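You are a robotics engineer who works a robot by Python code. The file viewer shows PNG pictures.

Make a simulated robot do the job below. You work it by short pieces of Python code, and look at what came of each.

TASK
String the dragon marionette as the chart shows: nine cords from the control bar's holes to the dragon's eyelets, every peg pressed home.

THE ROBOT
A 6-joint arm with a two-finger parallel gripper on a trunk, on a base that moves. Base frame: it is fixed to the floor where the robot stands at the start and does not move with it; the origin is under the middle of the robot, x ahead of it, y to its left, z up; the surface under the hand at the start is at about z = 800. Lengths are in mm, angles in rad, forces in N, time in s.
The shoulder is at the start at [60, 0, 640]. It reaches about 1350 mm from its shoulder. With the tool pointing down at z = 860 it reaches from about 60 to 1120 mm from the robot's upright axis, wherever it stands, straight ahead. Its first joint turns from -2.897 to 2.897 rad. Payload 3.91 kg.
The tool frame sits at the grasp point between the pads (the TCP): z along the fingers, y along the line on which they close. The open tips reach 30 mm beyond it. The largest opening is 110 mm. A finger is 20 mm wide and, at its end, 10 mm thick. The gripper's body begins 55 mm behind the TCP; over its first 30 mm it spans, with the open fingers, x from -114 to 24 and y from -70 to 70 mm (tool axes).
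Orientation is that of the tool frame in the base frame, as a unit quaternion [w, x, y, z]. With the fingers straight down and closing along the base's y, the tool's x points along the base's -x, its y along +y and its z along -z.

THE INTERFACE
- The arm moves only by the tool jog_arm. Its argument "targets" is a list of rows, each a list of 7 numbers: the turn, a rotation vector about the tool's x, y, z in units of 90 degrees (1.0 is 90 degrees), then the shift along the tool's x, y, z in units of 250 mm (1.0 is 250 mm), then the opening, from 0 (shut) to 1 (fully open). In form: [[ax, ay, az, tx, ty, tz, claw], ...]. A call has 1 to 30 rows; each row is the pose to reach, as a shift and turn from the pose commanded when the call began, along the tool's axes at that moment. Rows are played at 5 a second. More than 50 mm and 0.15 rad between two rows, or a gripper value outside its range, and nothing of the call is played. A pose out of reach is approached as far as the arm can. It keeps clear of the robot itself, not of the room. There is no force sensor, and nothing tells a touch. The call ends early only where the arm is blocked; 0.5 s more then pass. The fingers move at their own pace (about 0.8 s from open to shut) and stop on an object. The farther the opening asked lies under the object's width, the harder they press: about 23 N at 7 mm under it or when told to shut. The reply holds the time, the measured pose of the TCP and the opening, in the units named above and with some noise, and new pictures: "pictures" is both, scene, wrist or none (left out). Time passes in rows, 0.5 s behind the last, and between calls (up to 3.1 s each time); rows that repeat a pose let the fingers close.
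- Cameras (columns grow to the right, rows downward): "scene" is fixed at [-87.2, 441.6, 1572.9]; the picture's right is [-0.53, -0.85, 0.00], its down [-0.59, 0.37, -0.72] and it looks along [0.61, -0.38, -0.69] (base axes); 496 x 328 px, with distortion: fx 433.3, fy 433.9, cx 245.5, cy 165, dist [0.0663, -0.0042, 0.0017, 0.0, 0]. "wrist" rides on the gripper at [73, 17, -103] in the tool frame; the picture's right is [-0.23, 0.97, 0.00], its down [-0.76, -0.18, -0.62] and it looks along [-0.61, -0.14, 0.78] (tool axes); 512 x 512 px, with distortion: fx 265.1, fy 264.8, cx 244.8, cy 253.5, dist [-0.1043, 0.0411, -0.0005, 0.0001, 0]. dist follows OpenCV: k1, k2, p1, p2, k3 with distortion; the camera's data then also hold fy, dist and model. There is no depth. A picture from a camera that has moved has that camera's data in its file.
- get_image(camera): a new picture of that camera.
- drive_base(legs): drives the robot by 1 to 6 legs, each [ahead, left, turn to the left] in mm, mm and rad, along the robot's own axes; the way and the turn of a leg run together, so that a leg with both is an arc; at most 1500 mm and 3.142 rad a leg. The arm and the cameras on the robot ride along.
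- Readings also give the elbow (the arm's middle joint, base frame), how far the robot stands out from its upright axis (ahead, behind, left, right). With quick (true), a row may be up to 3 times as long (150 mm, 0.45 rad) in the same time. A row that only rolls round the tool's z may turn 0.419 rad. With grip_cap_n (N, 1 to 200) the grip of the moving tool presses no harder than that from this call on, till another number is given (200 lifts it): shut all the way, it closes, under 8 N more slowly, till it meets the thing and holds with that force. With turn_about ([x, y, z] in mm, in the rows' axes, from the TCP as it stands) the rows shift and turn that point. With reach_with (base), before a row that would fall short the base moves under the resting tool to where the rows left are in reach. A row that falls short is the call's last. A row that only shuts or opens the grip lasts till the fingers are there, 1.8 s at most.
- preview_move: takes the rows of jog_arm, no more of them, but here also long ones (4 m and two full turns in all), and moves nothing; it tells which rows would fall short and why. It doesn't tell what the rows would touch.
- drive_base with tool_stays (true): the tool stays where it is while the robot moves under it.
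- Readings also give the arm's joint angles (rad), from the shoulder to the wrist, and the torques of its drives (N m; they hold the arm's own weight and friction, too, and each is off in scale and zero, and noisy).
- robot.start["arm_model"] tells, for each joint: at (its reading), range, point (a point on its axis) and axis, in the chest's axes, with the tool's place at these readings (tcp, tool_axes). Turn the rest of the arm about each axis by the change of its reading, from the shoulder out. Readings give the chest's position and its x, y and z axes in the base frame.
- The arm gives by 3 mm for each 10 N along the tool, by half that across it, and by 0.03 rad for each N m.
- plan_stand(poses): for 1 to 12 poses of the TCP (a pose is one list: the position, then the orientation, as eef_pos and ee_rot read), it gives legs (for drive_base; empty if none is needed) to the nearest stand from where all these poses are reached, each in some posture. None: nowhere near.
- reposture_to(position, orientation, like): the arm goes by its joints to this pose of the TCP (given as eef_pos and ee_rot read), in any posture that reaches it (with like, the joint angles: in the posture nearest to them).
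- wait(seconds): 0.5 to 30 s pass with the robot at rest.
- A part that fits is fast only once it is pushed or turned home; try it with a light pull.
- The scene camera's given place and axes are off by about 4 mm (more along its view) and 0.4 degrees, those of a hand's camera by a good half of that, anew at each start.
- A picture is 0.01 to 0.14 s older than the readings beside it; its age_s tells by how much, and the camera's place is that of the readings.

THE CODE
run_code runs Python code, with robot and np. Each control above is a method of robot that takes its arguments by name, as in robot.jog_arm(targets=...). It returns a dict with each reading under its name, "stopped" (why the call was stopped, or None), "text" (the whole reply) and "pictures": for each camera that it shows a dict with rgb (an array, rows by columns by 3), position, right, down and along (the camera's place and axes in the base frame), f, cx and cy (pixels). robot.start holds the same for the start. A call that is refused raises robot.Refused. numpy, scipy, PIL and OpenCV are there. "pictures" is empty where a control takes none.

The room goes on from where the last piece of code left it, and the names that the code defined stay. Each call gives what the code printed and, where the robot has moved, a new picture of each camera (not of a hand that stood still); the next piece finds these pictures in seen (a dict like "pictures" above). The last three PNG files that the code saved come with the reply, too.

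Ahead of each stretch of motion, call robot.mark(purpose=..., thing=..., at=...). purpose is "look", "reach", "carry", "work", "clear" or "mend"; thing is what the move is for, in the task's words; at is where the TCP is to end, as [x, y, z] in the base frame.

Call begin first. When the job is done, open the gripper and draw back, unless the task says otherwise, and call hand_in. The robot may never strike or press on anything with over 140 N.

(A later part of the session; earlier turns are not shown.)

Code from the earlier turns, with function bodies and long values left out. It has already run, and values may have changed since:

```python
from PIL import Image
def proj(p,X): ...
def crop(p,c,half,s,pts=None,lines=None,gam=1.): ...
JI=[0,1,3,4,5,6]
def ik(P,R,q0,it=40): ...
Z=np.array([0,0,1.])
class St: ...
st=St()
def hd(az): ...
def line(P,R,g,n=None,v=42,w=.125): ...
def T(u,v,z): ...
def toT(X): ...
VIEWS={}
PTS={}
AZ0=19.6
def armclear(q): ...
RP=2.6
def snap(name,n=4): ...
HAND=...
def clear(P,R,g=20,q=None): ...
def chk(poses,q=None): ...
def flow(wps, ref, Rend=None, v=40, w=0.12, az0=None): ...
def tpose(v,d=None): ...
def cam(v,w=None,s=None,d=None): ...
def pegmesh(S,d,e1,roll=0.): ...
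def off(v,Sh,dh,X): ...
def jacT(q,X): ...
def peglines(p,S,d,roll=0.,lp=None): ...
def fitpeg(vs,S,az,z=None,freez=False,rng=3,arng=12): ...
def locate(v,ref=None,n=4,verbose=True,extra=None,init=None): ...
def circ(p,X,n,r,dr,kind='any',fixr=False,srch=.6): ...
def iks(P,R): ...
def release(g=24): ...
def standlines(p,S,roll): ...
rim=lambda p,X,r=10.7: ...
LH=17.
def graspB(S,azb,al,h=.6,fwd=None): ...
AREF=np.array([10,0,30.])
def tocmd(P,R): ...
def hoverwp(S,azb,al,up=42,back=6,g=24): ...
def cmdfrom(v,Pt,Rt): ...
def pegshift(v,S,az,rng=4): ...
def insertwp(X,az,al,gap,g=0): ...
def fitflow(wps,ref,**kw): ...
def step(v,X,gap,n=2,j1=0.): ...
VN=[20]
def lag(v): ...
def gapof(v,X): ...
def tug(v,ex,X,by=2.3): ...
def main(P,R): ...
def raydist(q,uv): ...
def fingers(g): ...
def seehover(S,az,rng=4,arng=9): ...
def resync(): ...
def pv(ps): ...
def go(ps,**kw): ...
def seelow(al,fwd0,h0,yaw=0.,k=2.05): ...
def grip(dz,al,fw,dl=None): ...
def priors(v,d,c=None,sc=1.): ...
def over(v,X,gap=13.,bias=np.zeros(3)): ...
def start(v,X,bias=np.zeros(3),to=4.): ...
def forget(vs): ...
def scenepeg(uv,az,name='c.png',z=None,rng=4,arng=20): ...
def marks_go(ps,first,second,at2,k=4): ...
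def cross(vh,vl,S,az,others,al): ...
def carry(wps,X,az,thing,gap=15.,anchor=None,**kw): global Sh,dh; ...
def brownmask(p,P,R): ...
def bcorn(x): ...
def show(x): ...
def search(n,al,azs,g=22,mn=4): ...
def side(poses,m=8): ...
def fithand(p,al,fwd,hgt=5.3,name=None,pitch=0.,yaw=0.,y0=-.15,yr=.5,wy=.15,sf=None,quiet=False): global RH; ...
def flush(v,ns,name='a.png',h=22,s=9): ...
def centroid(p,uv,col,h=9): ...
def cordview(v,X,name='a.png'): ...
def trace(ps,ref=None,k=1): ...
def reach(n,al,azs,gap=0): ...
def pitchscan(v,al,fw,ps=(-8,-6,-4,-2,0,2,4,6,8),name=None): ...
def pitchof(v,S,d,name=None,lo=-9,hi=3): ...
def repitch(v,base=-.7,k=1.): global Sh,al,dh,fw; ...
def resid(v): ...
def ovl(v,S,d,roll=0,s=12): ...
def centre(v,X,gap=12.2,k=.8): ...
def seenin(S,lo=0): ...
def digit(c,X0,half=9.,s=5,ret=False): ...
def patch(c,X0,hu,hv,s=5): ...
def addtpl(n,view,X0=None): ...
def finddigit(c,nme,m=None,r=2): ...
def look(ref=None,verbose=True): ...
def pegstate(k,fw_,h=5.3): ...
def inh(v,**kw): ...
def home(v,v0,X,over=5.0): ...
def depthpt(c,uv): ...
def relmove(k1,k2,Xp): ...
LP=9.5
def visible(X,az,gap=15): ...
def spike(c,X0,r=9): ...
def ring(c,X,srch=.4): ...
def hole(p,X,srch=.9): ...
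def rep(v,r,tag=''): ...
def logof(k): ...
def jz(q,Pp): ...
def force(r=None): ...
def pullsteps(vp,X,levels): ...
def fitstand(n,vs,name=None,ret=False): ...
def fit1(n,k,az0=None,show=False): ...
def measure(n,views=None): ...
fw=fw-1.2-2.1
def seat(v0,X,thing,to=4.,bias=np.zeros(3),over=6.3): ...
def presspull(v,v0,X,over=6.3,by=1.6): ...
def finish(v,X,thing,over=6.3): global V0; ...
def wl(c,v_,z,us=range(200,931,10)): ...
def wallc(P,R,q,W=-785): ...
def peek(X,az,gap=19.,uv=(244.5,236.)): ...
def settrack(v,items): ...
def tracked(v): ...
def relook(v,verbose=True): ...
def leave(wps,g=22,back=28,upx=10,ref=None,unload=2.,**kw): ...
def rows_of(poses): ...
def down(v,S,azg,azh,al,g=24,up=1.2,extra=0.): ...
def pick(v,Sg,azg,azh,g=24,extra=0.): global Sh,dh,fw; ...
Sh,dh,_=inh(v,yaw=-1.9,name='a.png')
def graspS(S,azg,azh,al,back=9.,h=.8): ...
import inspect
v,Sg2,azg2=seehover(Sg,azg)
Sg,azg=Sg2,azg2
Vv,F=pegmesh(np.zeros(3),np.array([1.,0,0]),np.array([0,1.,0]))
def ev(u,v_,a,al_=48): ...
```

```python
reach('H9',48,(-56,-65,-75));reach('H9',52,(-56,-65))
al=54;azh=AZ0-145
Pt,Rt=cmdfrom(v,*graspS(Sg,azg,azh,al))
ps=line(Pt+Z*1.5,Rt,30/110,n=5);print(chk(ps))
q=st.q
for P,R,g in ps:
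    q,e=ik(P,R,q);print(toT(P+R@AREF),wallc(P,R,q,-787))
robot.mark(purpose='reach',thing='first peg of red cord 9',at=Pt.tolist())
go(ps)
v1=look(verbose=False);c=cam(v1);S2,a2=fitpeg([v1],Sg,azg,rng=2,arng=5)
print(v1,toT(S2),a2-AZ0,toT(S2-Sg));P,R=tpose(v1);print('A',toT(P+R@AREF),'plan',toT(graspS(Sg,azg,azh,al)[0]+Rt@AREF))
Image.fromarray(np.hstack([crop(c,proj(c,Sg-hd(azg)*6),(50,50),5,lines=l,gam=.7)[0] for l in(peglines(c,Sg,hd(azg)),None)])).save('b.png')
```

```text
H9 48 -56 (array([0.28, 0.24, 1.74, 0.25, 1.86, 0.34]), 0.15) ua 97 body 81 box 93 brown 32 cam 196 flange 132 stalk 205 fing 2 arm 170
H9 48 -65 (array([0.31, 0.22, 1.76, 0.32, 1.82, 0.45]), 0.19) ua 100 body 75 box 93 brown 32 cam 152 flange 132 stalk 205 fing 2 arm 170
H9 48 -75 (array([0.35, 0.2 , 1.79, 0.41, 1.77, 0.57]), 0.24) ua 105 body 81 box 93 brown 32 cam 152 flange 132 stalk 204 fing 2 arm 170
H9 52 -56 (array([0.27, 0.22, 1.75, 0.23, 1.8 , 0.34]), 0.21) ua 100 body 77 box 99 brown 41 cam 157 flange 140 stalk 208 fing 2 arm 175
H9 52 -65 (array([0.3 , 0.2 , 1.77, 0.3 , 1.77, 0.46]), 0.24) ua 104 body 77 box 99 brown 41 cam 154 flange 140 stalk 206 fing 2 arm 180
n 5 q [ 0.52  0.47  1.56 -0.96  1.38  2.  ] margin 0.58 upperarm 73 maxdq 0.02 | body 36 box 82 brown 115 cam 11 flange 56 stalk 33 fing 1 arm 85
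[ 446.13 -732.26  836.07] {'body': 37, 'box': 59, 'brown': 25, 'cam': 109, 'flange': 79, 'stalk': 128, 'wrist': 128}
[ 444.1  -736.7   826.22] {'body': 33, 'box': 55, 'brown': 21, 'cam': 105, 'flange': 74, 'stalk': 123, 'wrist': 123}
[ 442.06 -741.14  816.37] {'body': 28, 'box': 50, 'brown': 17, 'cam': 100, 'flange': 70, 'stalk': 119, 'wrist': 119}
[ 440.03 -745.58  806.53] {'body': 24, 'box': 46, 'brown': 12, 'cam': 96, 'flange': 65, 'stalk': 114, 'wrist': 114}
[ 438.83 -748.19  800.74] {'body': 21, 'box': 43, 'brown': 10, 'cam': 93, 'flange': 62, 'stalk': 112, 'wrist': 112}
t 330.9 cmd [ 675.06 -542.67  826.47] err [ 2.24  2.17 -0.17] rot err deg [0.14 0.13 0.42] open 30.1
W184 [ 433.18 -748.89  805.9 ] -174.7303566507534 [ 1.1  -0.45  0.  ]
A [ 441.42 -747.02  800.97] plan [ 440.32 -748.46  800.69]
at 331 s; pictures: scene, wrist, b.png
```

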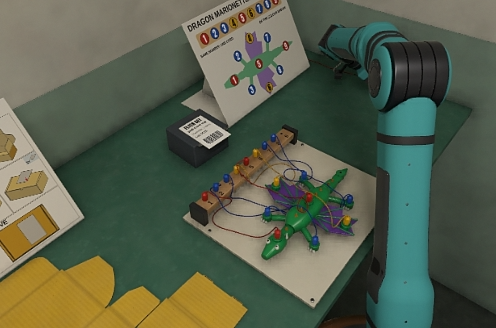

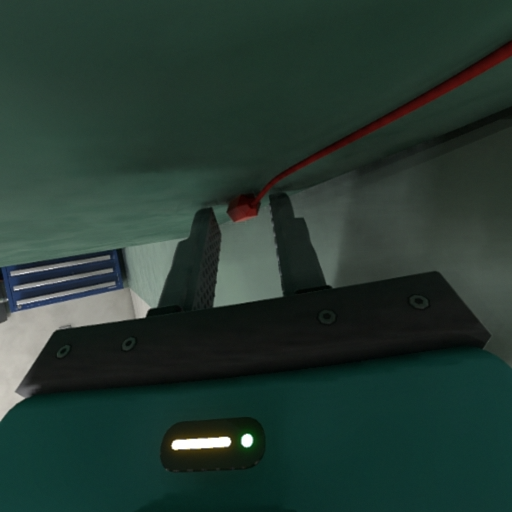

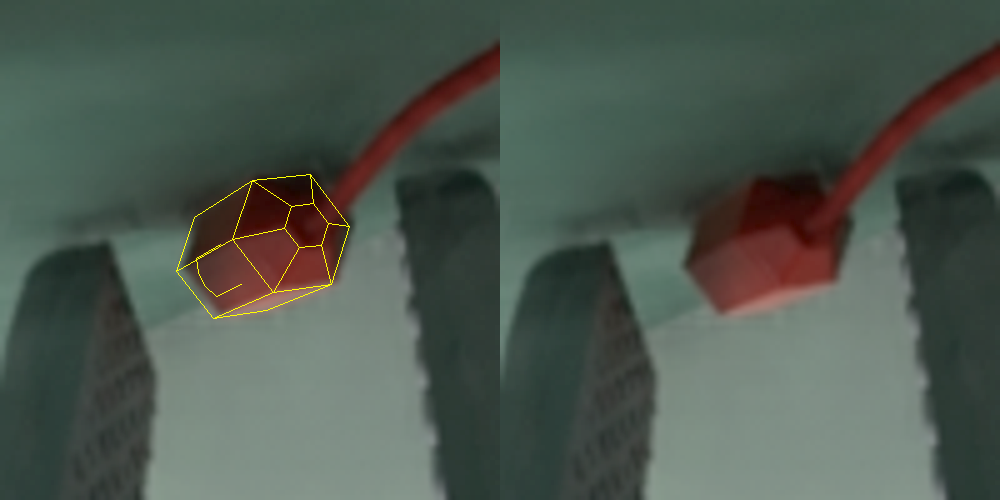

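```python
r=go([(st.P,st.R,0.)])
v2='W%d'%VN[0];VN[0]+=1;snap(v2);c=cam(v2)
S2,a2=fitpeg([v2],Sg,azg+5,rng=2,arng=15);print(v2,toT(S2),a2-AZ0)
Image.fromarray(np.hstack([crop(c,proj(c,Sg-hd(azg)*6),(50,50),5,lines=l,gam=.7)[0] for l in(peglines(c,S2,hd(a2)),None)])).save('b.png')
```

```text
t 331.5 cmd [ 675.06 -542.67  826.47] err [ 2.34  1.77 -0.17] rot err deg [ 0.23  0.17 -0.2 ] open 19.2
W185 [ 428.08 -749.98  805.9 ] -177.19258304227927
at 332 s; pictures: scene, wrist, b.png
```

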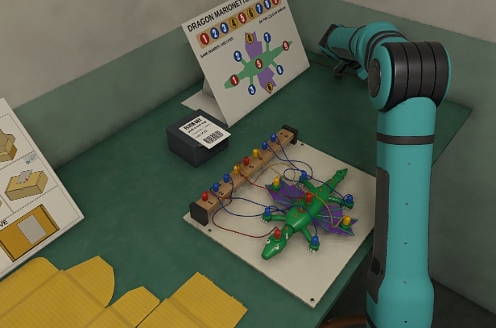

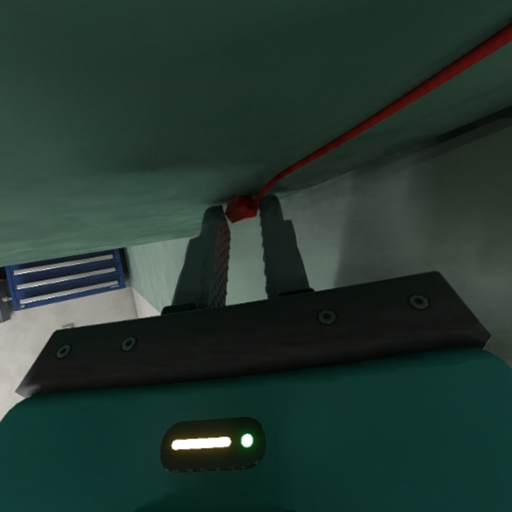

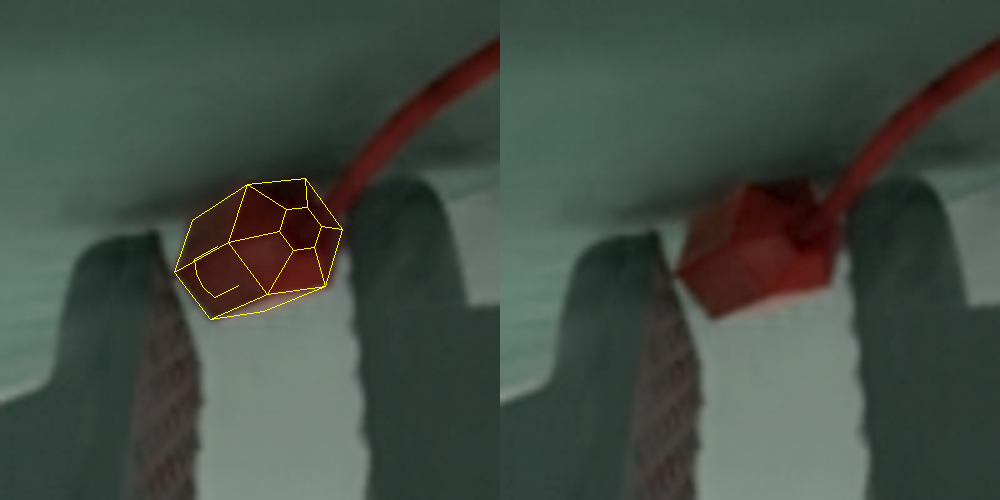

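```python
wps=[(428,-741,814,-143,53,0),(360,-712,822,-133,52,0),(296,-664,816,-120,53.5,0),(284,-652,801.2,-118,54,0)]
ps=flow(wps,AREF,v=32);print(chk(ps))
q=st.q;mw=999
for P,R,g in ps:
    q,e=ik(P,R,q);mw=min(mw,min(wallc(P,R,q,-787).values()))
print('wall',mw, 'start A',toT(st.P+st.R@AREF))
# trailing peg by tractrix
far=np.array([803.,-728]);pa=None
for P,R,g in ps:
    a=toT(P+R@AREF)[:2]+[12,3]
    for t in np.linspace(0,1,10):
        x=a if pa is None else pa+(a-pa)*t
        d=far-x;L=np.linalg.norm(d)
        if L>352: far=x+d/L*352
    pa=a;print(np.round(a),np.round(far))
for P in (T(284,-652,801),): print('cmd offset there',toT(tocmd(P,st.R)[0]-P))
w_=robot.get_image(camera='wrist')['pictures']['wrist'];Image.fromarray(crop(w_,(243,208),(50,50),5,gam=.7)[0]).save('b.png')
```

```text
n 9 q [ 0.64  0.08  2.11 -1.23  0.86  1.9 ] margin 0.45 upperarm 77 maxdq 0.08 | body 36 box 82 brown 115 cam 12 flange 56 stalk 34 fing 1 arm 86
wall 12 start A [ 438.83 -748.19  800.74]
[ 446. -741.] [ 797. -728.]
[ 428. -732.] [ 780. -729.]
[ 403. -723.] [ 755. -728.]
[ 379. -713.] [ 731. -728.]
[ 356. -699.] [ 707. -726.]
[ 335. -684.] [ 685. -724.]
[ 315. -668.] [ 663. -721.]
[ 301. -654.] [ 647. -718.]
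[ 296. -649.] [ 641. -717.]
cmd offset there [-0.9  -0.21 -0.95]
at 332 s; pictures: b.png
```

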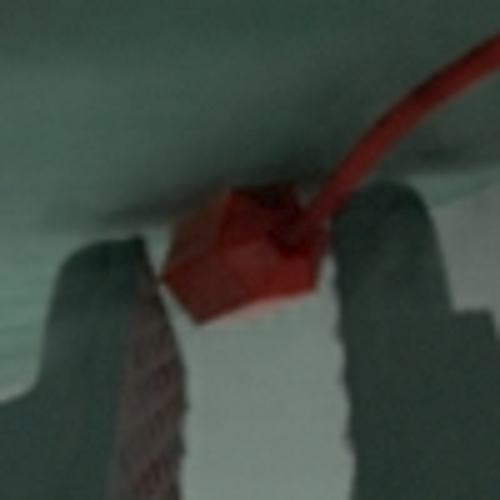

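```python
wps[-1]=(284,-652,800.7,-118,54,0)
ps=flow(wps,AREF,v=28);print(chk(ps))
robot.mark(purpose='carry',thing='red cord 9, out from the wall to a place where its peg can be gripped straight',at=ps[-1][0].tolist())
go(ps)
v=look(verbose=False);c=cam(v);P,R=tpose(v);P1,R1=tpose(v1)
Sp=P+R@(R1.T@(Sg-P1));print(toT(Sp),'A',toT(P+R@AREF))
S2,a2=fitpeg([v],Sp,azg+27,rng=2,arng=10);print(v,toT(S2),a2-AZ0)
Image.fromarray(np.hstack([crop(c,proj(c,Sp-hd(a2)*6),(50,50),5,lines=l,gam=.7)[0] for l in(peglines(c,S2,hd(a2)),None)])).save('b.png')
```

```text
n 9 q [ 0.64  0.08  2.11 -1.23  0.86  1.9 ] margin 0.45 upperarm 77 maxdq 0.08 | body 36 box 82 brown 115 cam 11 flange 56 stalk 33 fing 1 arm 85
t 333.9 cmd [ 488.95 -500.76  826.42] err [ 2.65 -1.34  2.18] rot err deg [ 0.23  0.14 -0.23] open 19.2
[ 277.95 -657.97  806.85] A [ 285.67 -652.5   801.94]
W186 [ 276.84 -658.88  806.85] -150.9792399116263
at 334 s; pictures: scene, wrist, b.png
```

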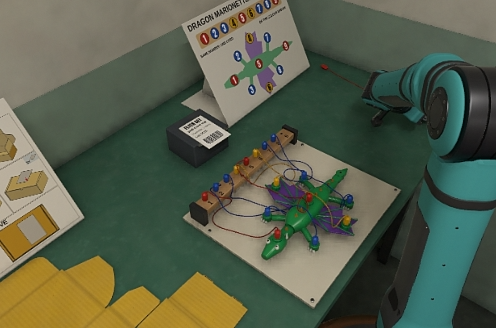

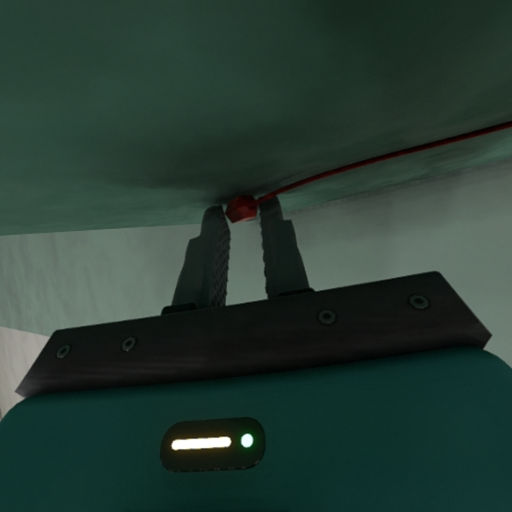

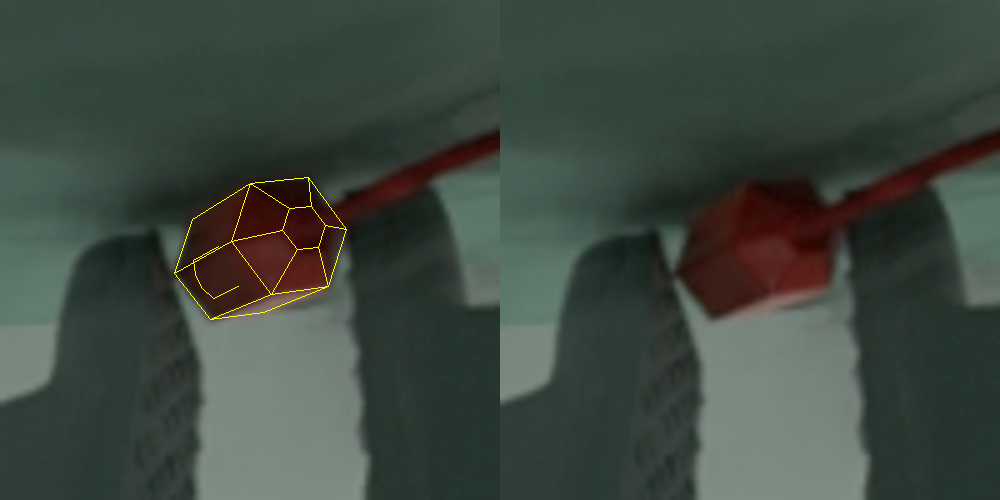

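```python
robot.mark(purpose='reach',thing='first peg of red cord 9, gripped anew in line with its pin',at=graspB(T(277,-658,805.9),AZ0-151,50)[0].tolist())
go([(st.P-Z*.7,st.R,30/110)]*2)
va=look(verbose=False);c=cam(va);Sp=np.r_[S2[:2],805.9]
S3,a3=fitpeg([va],Sp,a2,rng=2,arng=10);print(va,toT(S3),a3-AZ0)
Image.fromarray(np.hstack([crop(c,proj(c,Sp-hd(a2)*6),(50,50),5,lines=l,gam=.6)[0] for l in(peglines(c,S3,hd(a3)),None)])).save('b.png')
```

```text
t 334.6 cmd [ 488.95 -500.76  825.72] err [1.55 0.26 0.18] rot err deg [0.23 0.21 0.27] open 30.4
W187 [ 279.88 -654.81  805.9 ] -151.0200995845706
at 335 s; pictures: scene, wrist, b.png
```

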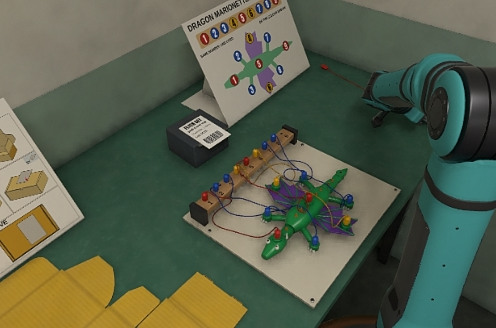

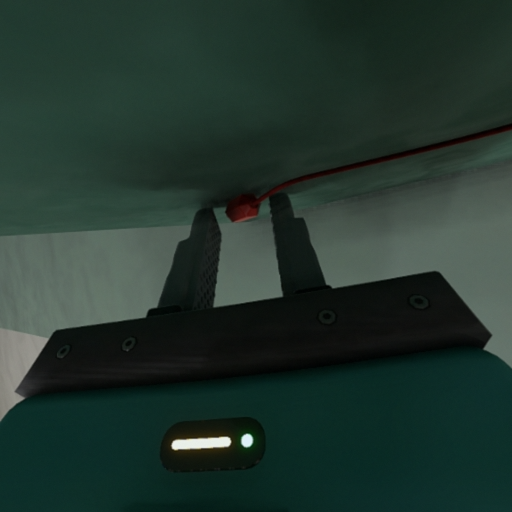

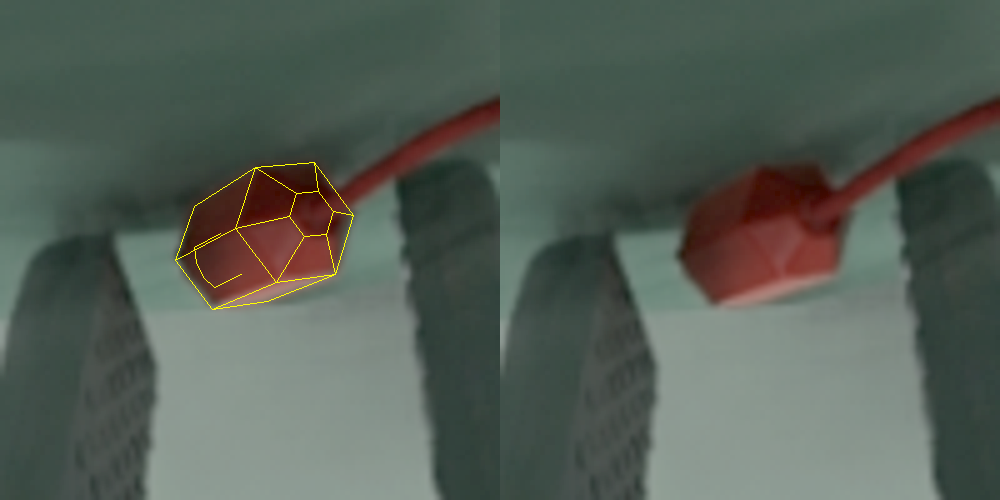

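```python
al=50;Sg=T(278.5,-657,805.9);azg=azh=AZ0-151
hw=hoverwp(Sg,azh,al,up=12,back=2,g=26)
A0=toT(st.P+st.R@AREF)
ps=flow([((A0[0]+hw[0])/2,(A0[1]+hw[1])/2,811,-133,52,30),hw],AREF);print(chk(ps))
go(ps)
v,S2,a2=seehover(Sg,azg,rng=3,arng=6)
S3,a3=fitpeg([va,v],Sg,a2,freez=True,rng=2,arng=4);print('both',toT(S3),a3-AZ0)
```

```text
n 7 q [ 0.61  0.22  1.88 -0.91  1.31  2.06] margin 0.47 upperarm 113 maxdq 0.09 | body 38 box 84 brown 117 cam 14 flange 59 stalk 36 fing 3 arm 88
t 336.5 cmd [ 504.34 -500.64  838.49] err [ 2.06  1.24 -0.49] rot err deg [ 0.09 -0.09  0.13] open 26.7
W188 peg [ 278.37 -656.6   805.9 ] az -155.2 shift [-0.13  0.4   0.  ]
both [ 277.57 -657.77  805.29] -152.47067189721324
at 337 s; pictures: scene, wrist, b.png
```

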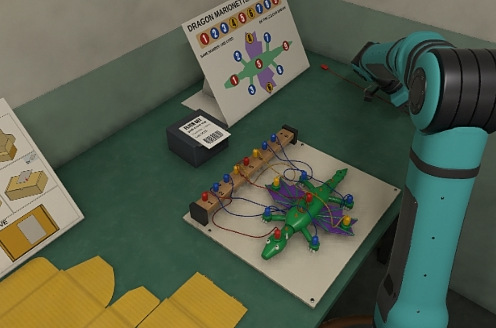

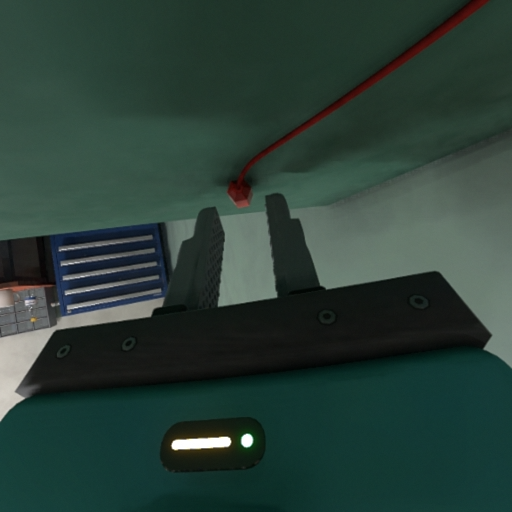

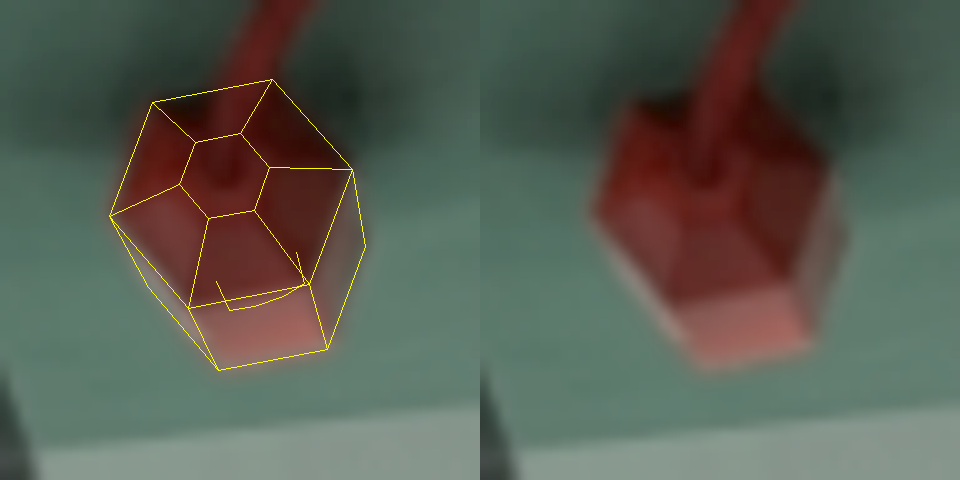

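```python
Sg=T(277.8,-657.4,805.5);azg=azh=AZ0-154
ok=pick(v,Sg,azg,azh,g=24,extra=1.8);print(ok,fw,st.last['opening'])
```

```text
n 4 q [ 0.62  0.24  1.87 -0.89  1.34  2.1 ] margin 0.67 upperarm 110 maxdq 0.02 | body 41 box 86 brown 115 cam 22 flange 65 stalk 44 fing 1 arm 98
t 337.7 cmd [ 504.07 -503.26  828.15] err [ 1.03 -1.44 -0.45] rot err deg [ 0.28 -0.09  0.13] open 24.1
in hand: height 3.69 y -0.76 fwd 17.1 roll 1 size 6.89; score 5.90
hand higher than planned by 1.49; fwd est 21.7; mid y -0.76
t 338.4 cmd [ 504.07 -503.26  825.9 ] err [ 1.93 -0.64  2.  ] rot err deg [ 0.31 -0.02  0.26] open 12.7
in hand: height 4.86 y -0.45 fwd 18.2 roll 1 size 6.84; score 5.27
True 18.21094439992807 12.7
at 338 s; pictures: scene, wrist, c.png, b.png
```

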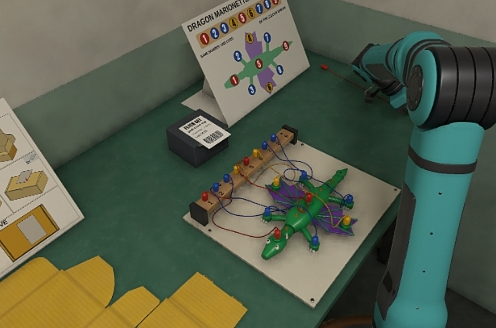

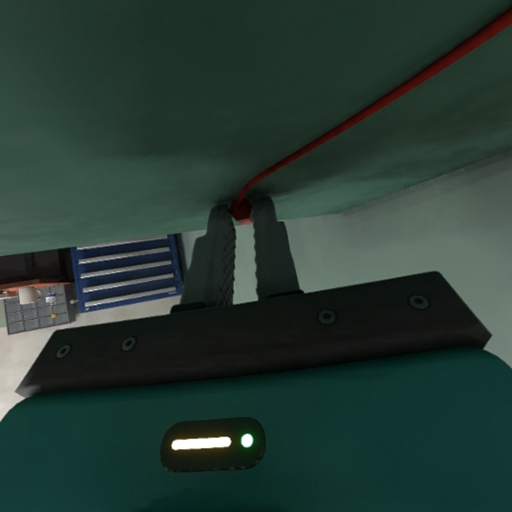

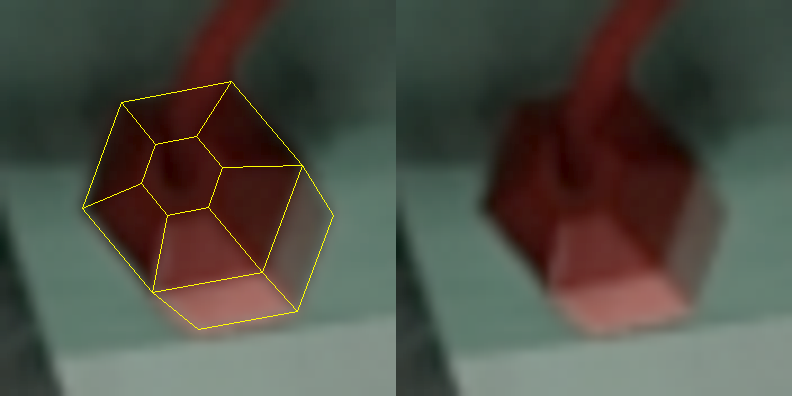

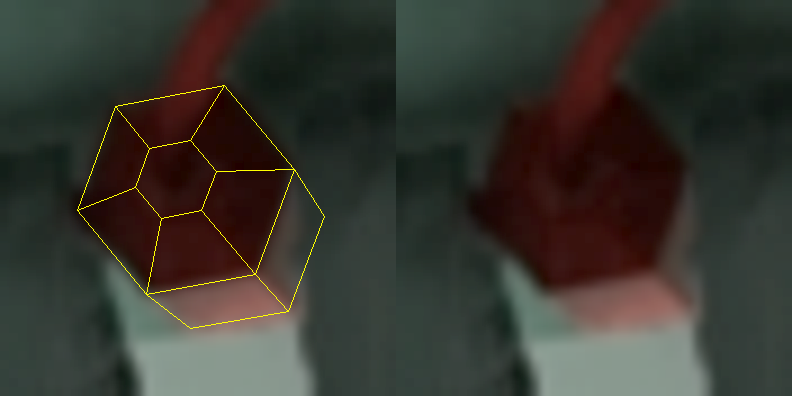

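```python
vg='W%d'%(VN[0]-1);print(vg);pitchof(vg,Sh,dh)
print(toT(tpose(vg)[0]+tpose(vg)[1]@AREF),toT(tpose('W%d'%(VN[0]-2))[0]+tpose('W%d'%(VN[0]-2))[1]@AREF))
```

```text
W190
W190 pitch -2.5 [ 1.  2.  3.  5.  9. 13. 16. 16. 14. 11.  9.  8.  9.]
[ 292.28 -650.63  800.24] [ 292.5  -650.63  801.42]
at 338 s; pictures: none, as the robot has not moved
```

```python
X=PTS['H9'];print(toT(X));v=vg
for az in (-45,-56,-65,-75): print(az,visible(X,az));reach('H9',al,(az,))
az=-60
wps=[(300,-640,835,-148,45,0),(400,-530,900,-112,15,0),(500,-380,915,-72,-25,0),(538,-308,885,-61,-38,0)]
ps=fitflow(wps+[insertwp(X,az,al,15)],Sh);print(chk(ps));print(side(ps[3:]));trace(ps)
far=np.array([641.,-717]);pa=None
for P,R,g in ps:
    a=toT(P+R@(Sh-dh*20))
    for t in np.linspace(0,1,10):
        x=a if pa is None else pa+(a-pa)*t
        d=far-x[:2];L=np.linalg.norm(d);Lm=np.sqrt(335**2-(x[2]-800)**2)
        if L>Lm: far=x[:2]+d/L*Lm
    pa=a
print(far,np.degrees(np.arctan2(*(far-a[:2])[::-1])));print(pv(ps))
```

```text
[ 541.47 -298.21  847.98]
-45 ['E9', 'D5', 'D6', 'D7', 'D8']
H9 50 -45 (array([0.24, 0.24, 1.73, 0.14, 1.86, 0.2 ]), 0.15) ua 95 body 82 box 96 brown 37 cam 196 flange 136 stalk 208 fing 2 arm 170
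-56 ['E9', 'D5', 'D6', 'D7', 'D8']
H9 50 -56 (array([0.28, 0.23, 1.74, 0.24, 1.83, 0.34]), 0.18) ua 98 body 82 box 96 brown 37 cam 157 flange 136 stalk 208 fing 2 arm 170
-65 ['E9', 'D5', 'D6', 'D7', 'D8']
H9 50 -65 (array([0.31, 0.21, 1.76, 0.31, 1.79, 0.45]), 0.21) ua 102 body 76 box 96 brown 37 cam 153 flange 136 stalk 205 fing 2 arm 175
-75 ['E9', 'D5', 'D6', 'D7', 'D8']
H9 50 -75 (array([0.34, 0.19, 1.79, 0.39, 1.74, 0.58]), 0.27) ua 107 body 76 box 96 brown 37 cam 153 flange 136 stalk 205 fing 2 arm 175
n 21 q [0.29 0.21 1.73 0.27 1.84 0.4 ] margin 0.15 upperarm 101 maxdq 0.13 | body 53 box 97 brown 53 cam 36 flange 79 stalk 58 fing 11 arm 112
{'body': np.float64(92.08206190392298), 'box': np.float64(111.88967453454734), 'brown': np.float64(52.85922821348311), 'cam': np.float64(117.63000786988732), 'flange': np.float64(152.14391921863432), 'stalk': np.float64(140.62265550804227)}
[ 283. -652.  815.] [-152.   48.] [ 0.6   0.22  1.87 -0.87  1.33  2.06] 
[ 300. -640.  835.] [-148.   45.] [ 0.59  0.18  1.87 -0.82  1.29  1.97] 
[ 318. -624.  850.] [-143.   41.] [ 0.57  0.13  1.87 -0.75  1.25  1.87] 
[ 334. -608.  863.] [-137.   36.] [ 0.56  0.09  1.87 -0.68  1.21  1.76] 
[ 349. -592.  874.] [-132.   32.] [ 0.55  0.06  1.87 -0.6   1.18  1.63] 
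[ 363. -576.  884.] [-127.   28.] [ 0.54  0.03  1.87 -0.51  1.17  1.51] 
[ 376. -560.  891.] [-121.   23.] [ 0.54  0.01  1.86 -0.42  1.16  1.38] 
[ 389. -544.  897.] [-116.   19.] [ 0.54 -0.    1.85 -0.32  1.17  1.25] 
[ 403. -527.  901.] [-111.   14.] [ 0.54 -0.01  1.84 -0.23  1.2   1.13] 
[ 415. -510.  904.] [-106.    9.] [ 0.53 -0.01  1.83 -0.14  1.23  1.01] 
[ 427. -493.  906.] [-101.    5.] [ 0.53 -0.    1.81 -0.07  1.28  0.91] 
[ 439. -477.  909.] [-96.  -0.] [0.53 0.01 1.79 0.   1.34 0.81] 
[ 451. -460.  911.] [-91.  -5.] [0.52 0.02 1.77 0.06 1.41 0.72] 
[ 462. -442.  913.] [-86. -10.] [0.5  0.04 1.75 0.11 1.49 0.65] 
[ 474. -423.  914.] [-81. -15.] [0.48 0.06 1.73 0.14 1.56 0.58] 
[ 486. -403.  915.] [-77. -20.] [0.46 0.09 1.71 0.18 1.64 0.53] 
[ 500. -381.  915.] [-72. -25.] [0.42 0.12 1.69 0.2  1.72 0.48] 
[ 515. -354.  910.] [-68. -30.] [0.38 0.14 1.68 0.23 1.78 0.45] 
[ 531. -324.  897.] [-63. -35.] [0.33 0.18 1.69 0.25 1.84 0.43] 
[ 540. -303.  876.] [-60. -39.] [0.3  0.2  1.71 0.27 1.85 0.41] 
[ 541. -298.  861.] [-60. -40.] [0.29 0.21 1.73 0.27 1.84 0.4 ] 
[ 590.64 -619.38] -81.1414734116959
every row is in reach
at 338 s; pictures: scene, wrist
```

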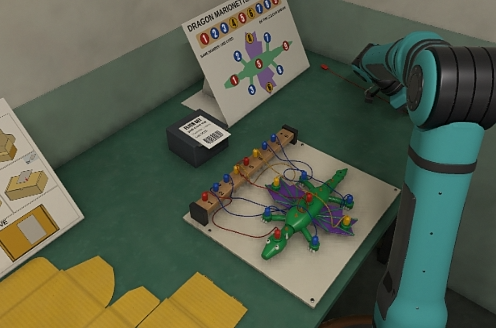

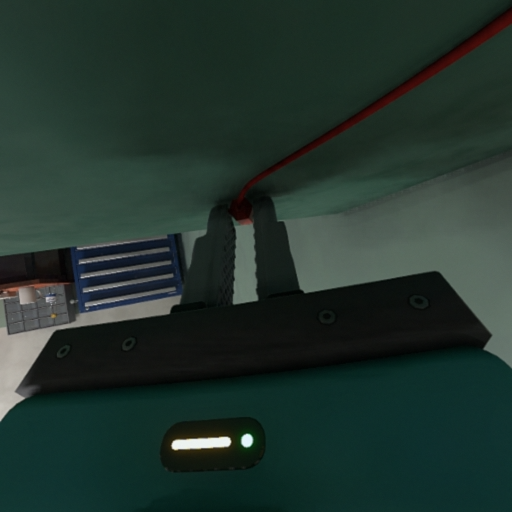

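```python
az=-70
wps=[(300,-640,835,-148,45,0),(400,-530,900,-115,15,0),(500,-380,912,-80,-25,0),(538,-308,885,-71,-38,0)]
v=carry(wps,X,az,'red cord 9 to bar hole 9')
pitchof(v,Sh,dh)
```

```text
n 20 q [0.33 0.19 1.76 0.35 1.8  0.52] margin 0.20 upperarm 106 maxdq 0.13 | body 53 box 97 brown 53 cam 36 flange 79 stalk 58 fing 11 arm 112
t 343.2 cmd [ 623.77 -116.43  896.14] err [-1.17 -0.27  0.86] rot err deg [ 0.12 -0.1  -0.06] open 12.7
W191 E9 D5 D6 D8 rms 0.05 true-cmd [-1.59  0.4  -0.19] [-0.01 -0.1   0.07]
in hand: height 4.90 y -0.26 fwd 18.2 roll 1 size 6.91; score 5.40
tip-hole: along hand -1.24, across -0.75; shoulder gap 14.79; lean 0.12 deg
W191 pitch -2.0 [ 1.  1.  2.  2.  4. 13. 25. 31. 27. 17.  8.  3.  1.]
at 343 s; pictures: scene, wrist, b.png, a.png
```

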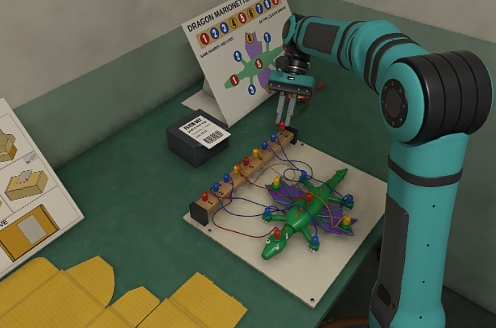

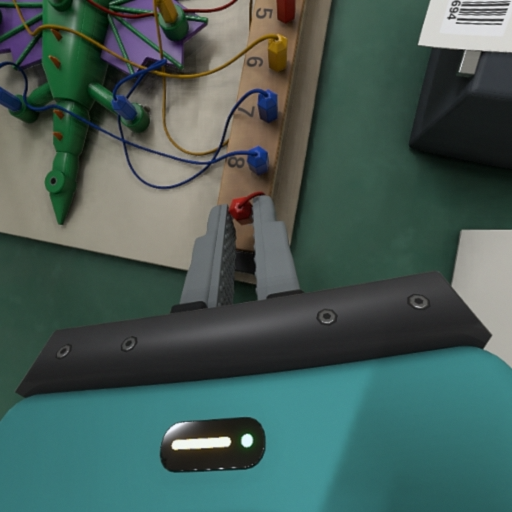

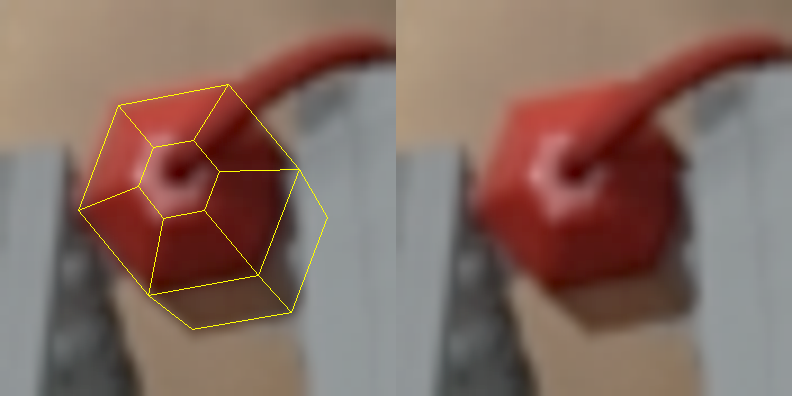

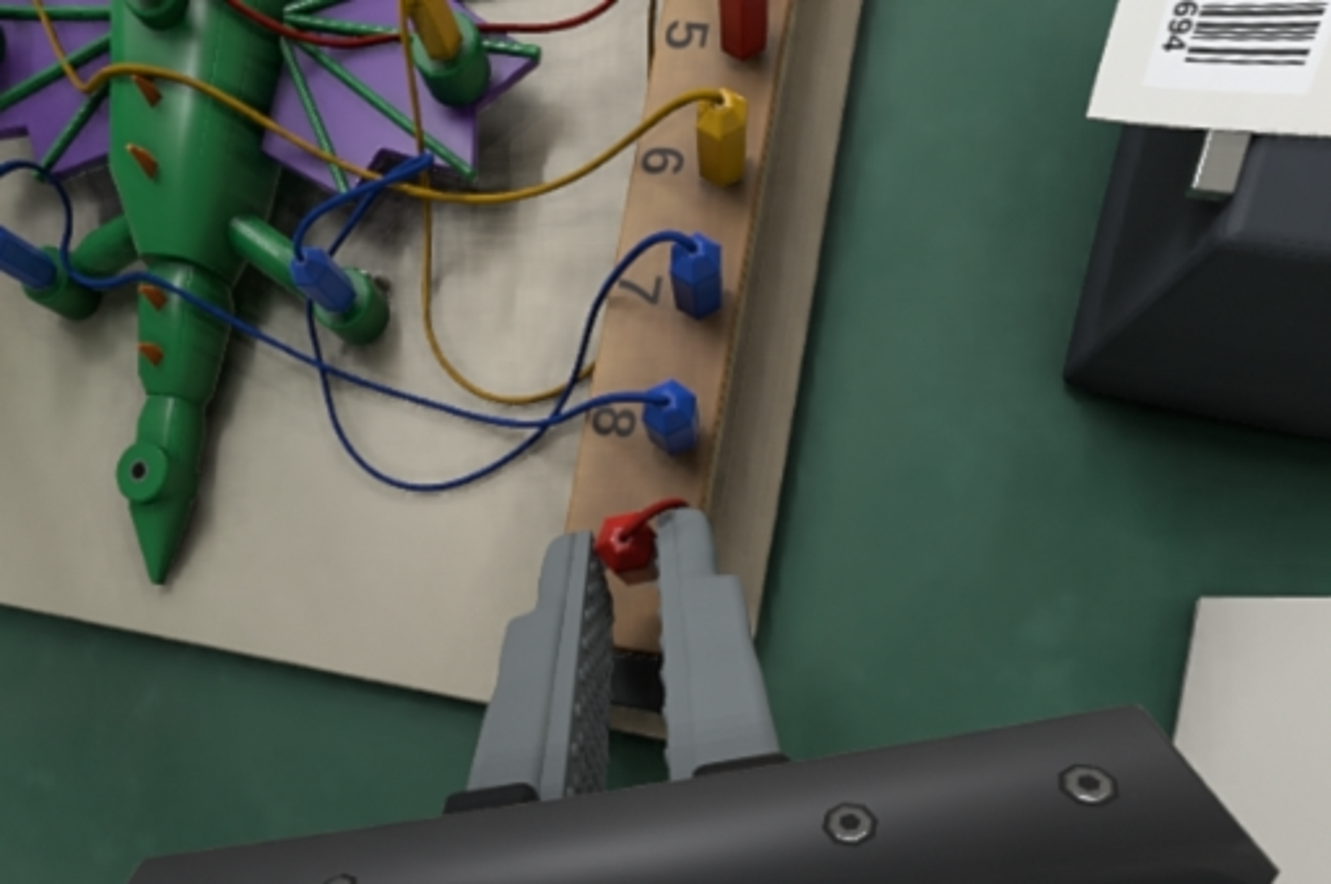

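```python
repitch(v,k=.6);off(v,Sh,dh,X)
v,ok=finish(v,X,'red peg of cord 9 into bar hole 9',over=6.6)
```

```text
W191 pitch -2.0 [ 1.  1.  2.  2.  4. 13. 25. 31. 27. 17.  8.  3.  1.]
al 49.2 fw 18.3
tip-hole: along hand -0.88, across -0.75; shoulder gap 14.79; lean 0.77 deg
step [ 1.14 -0.2  -2.79] dq [-0.26  3.24  1.02 -0.18 -4.09 -1.27]
t 344.1 cmd [ 624.69 -116.59  893.35] err [ 0.81 -0.31  1.05] rot err deg [ 0.12 -0.1  -0.06] open 12.7
W192 E9 D6 D8 rms 0.04 true-cmd [-0.34  0.1   0.03] [-0.01 -0.07  0.05]
tip-hole: along hand 0.83, across 0.62; shoulder gap 12.22; lean 0.75 deg
step [-1.01  0.25 -1.22] dq [ 0.12 -1.03  3.64 -0.27 -2.41 -1.03]
t 344.7 cmd [ 623.88 -116.39  892.13] err [0.72 0.79 4.37] rot err deg [ 0.12 -0.1  -0.06] open 12.7
W193 E9 D6 D8 rms 0.04 true-cmd [-0.14  0.17  1.1 ] [-0.02 -0.11  0.06]
tip-hole: along hand 0.27, across 0.33; shoulder gap 12.06; lean 0.79 deg
step [-0.42 -0.01 -8.06] dq [  0.2    3.54  10.73  -1.17 -13.33  -5.21]
t 345.7 cmd [ 623.46 -116.4   884.07] err [ 1.24 -1.1   3.43] rot err deg [0.1  0.03 0.09] open 12.7
W194 E9 D6 rms 0.01 true-cmd [ 0.01 -0.23  1.67] [ 0.   -0.01  0.08]
tip-hole: along hand 0.33, across -0.18; shoulder gap 4.60; lean 0.70 deg
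extra lag 0.60 [-0.54, -32.08, -1.05, -18.12, 0.4, 0.53, -0.29]
in hand: height 4.98 y -0.34 fwd 18.3 roll -1 size 6.95; score 5.44
t 346.7 cmd [ 623.46 -116.4   873.47] err [ 1.44 -0.8   4.83] rot err deg [ 0.33  0.08 -0.11] open 12.7
W195 E9 D6 rms 0.02 true-cmd [-0.09 -0.3   4.06] [0.25 0.09 0.04]
tip-hole: along hand 0.11, across -0.22; shoulder gap -3.51; lean 0.47 deg
pressed: extra lag 3.09 [-0.33, -29.14, -0.67, -15.44, -0.47, -0.79, -0.26]
in hand: height 4.95 y -0.26 fwd 18.3 roll -2 size 6.96; score 5.36
NOT HOME?
CHECK
at 347 s; pictures: scene, wrist, b.png
```

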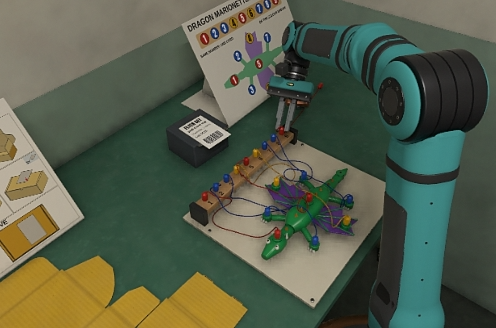

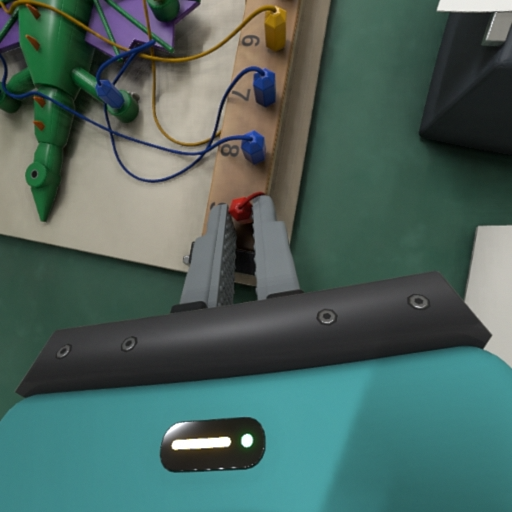

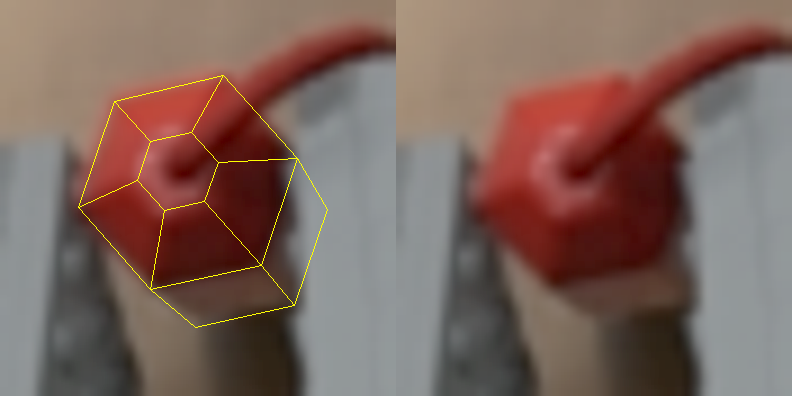

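```python
pegstate(v,fw)
for k in ('W191','W192','W193','W194','W195'): print(k,lag(k),gapof(k,X),toT(VIEWS[k]['cP'])[2])
cordview(v,X)
```

```text
in hand: height 4.95 y -0.26 fwd 18.3 roll -2 size 6.96; score 5.36
W195 rear-hole along -0.03 across -0.28 AREF along -4.99 across -0.02 z 14.73 corner above bar 1.73
W195 pitch 0.8 [ 0.  0.  0.  0.  0.  0.  1.  1.  1.  2.  4.  9. 14. 16. 12.  6.  3.  2.]
W191 [-1.55  0.38 -0.21] 14.786860134567178 896.1380256026758
W192 [-0.31  0.08  0.01] 12.222924946691023 893.3511654681087
W193 [-0.1   0.14  1.06] 12.056161341050029 892.1282405214176
W194 [-0.   -0.25  1.67] 4.602271504831492 884.0720791803676
W195 [-0.16 -0.16  4.16] -3.5052616183901364 873.4719757034583
at 347 s; pictures: b.png, a.png
```

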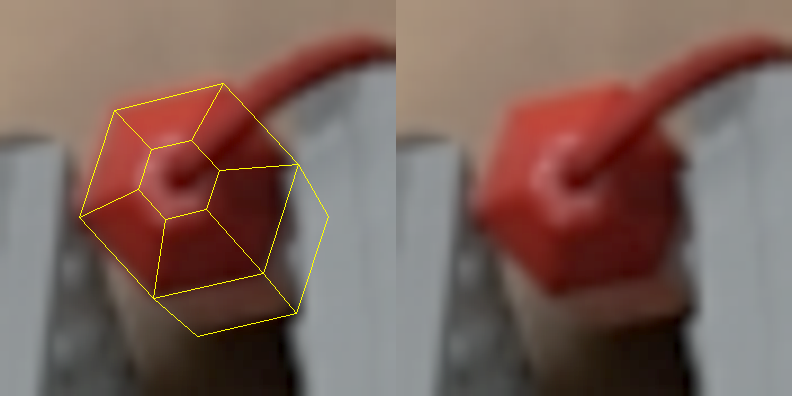

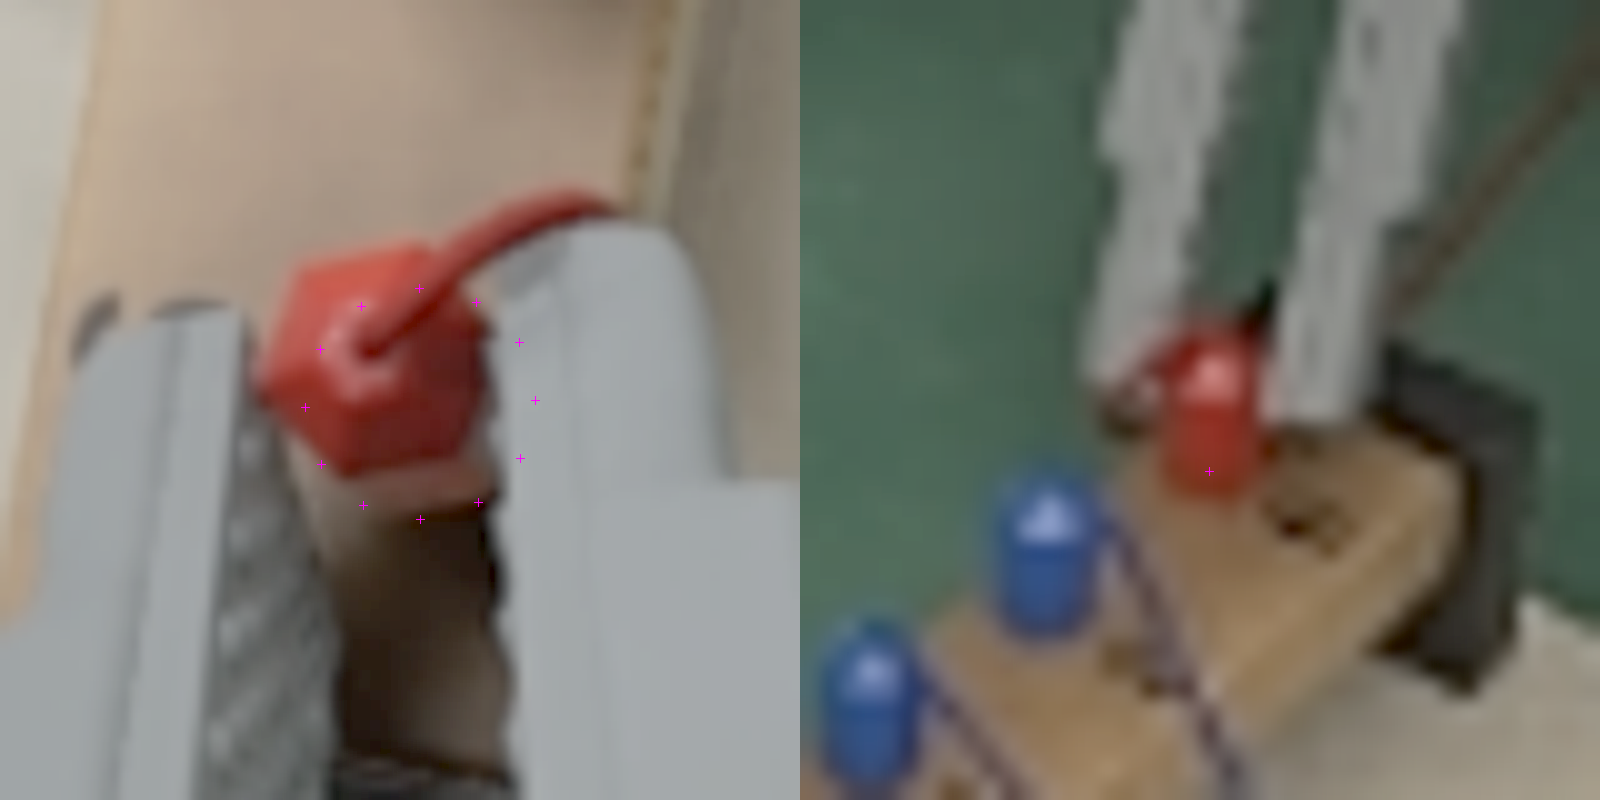

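```python
vp=v;forget([vp]);v=tug(v,3.7,X,1.6);forget([v]);print(relmove(vp,v,X),lag(v))
Sg,azg=scenepeg((320,86),-80)
```

```text
t 347.3 cmd [ 623.46 -116.4   878.77] err [ 1.14 -0.5  -0.17] rot err deg [-0.1  -0.16  0.14] open 12.7
W196 E9 D6 D8 rms 0.04 true-cmd [-0.3  -0.01 -1.11] [-0.17 -0.24  0.01]
pull: hand rose -0.08 of 1.6 [-0.81, -36.43, -0.89, -19.4, 0.59, 2.32, -0.18]
(array([-0.06,  0.06, -0.08]), 140, np.float64(0.14917821972667866)) [-0.16 -0.11 -1.22]
peg [ 610.6  -618.45  805.9 ] -73.3969275487085
at 347 s; pictures: scene, wrist, c.png
```

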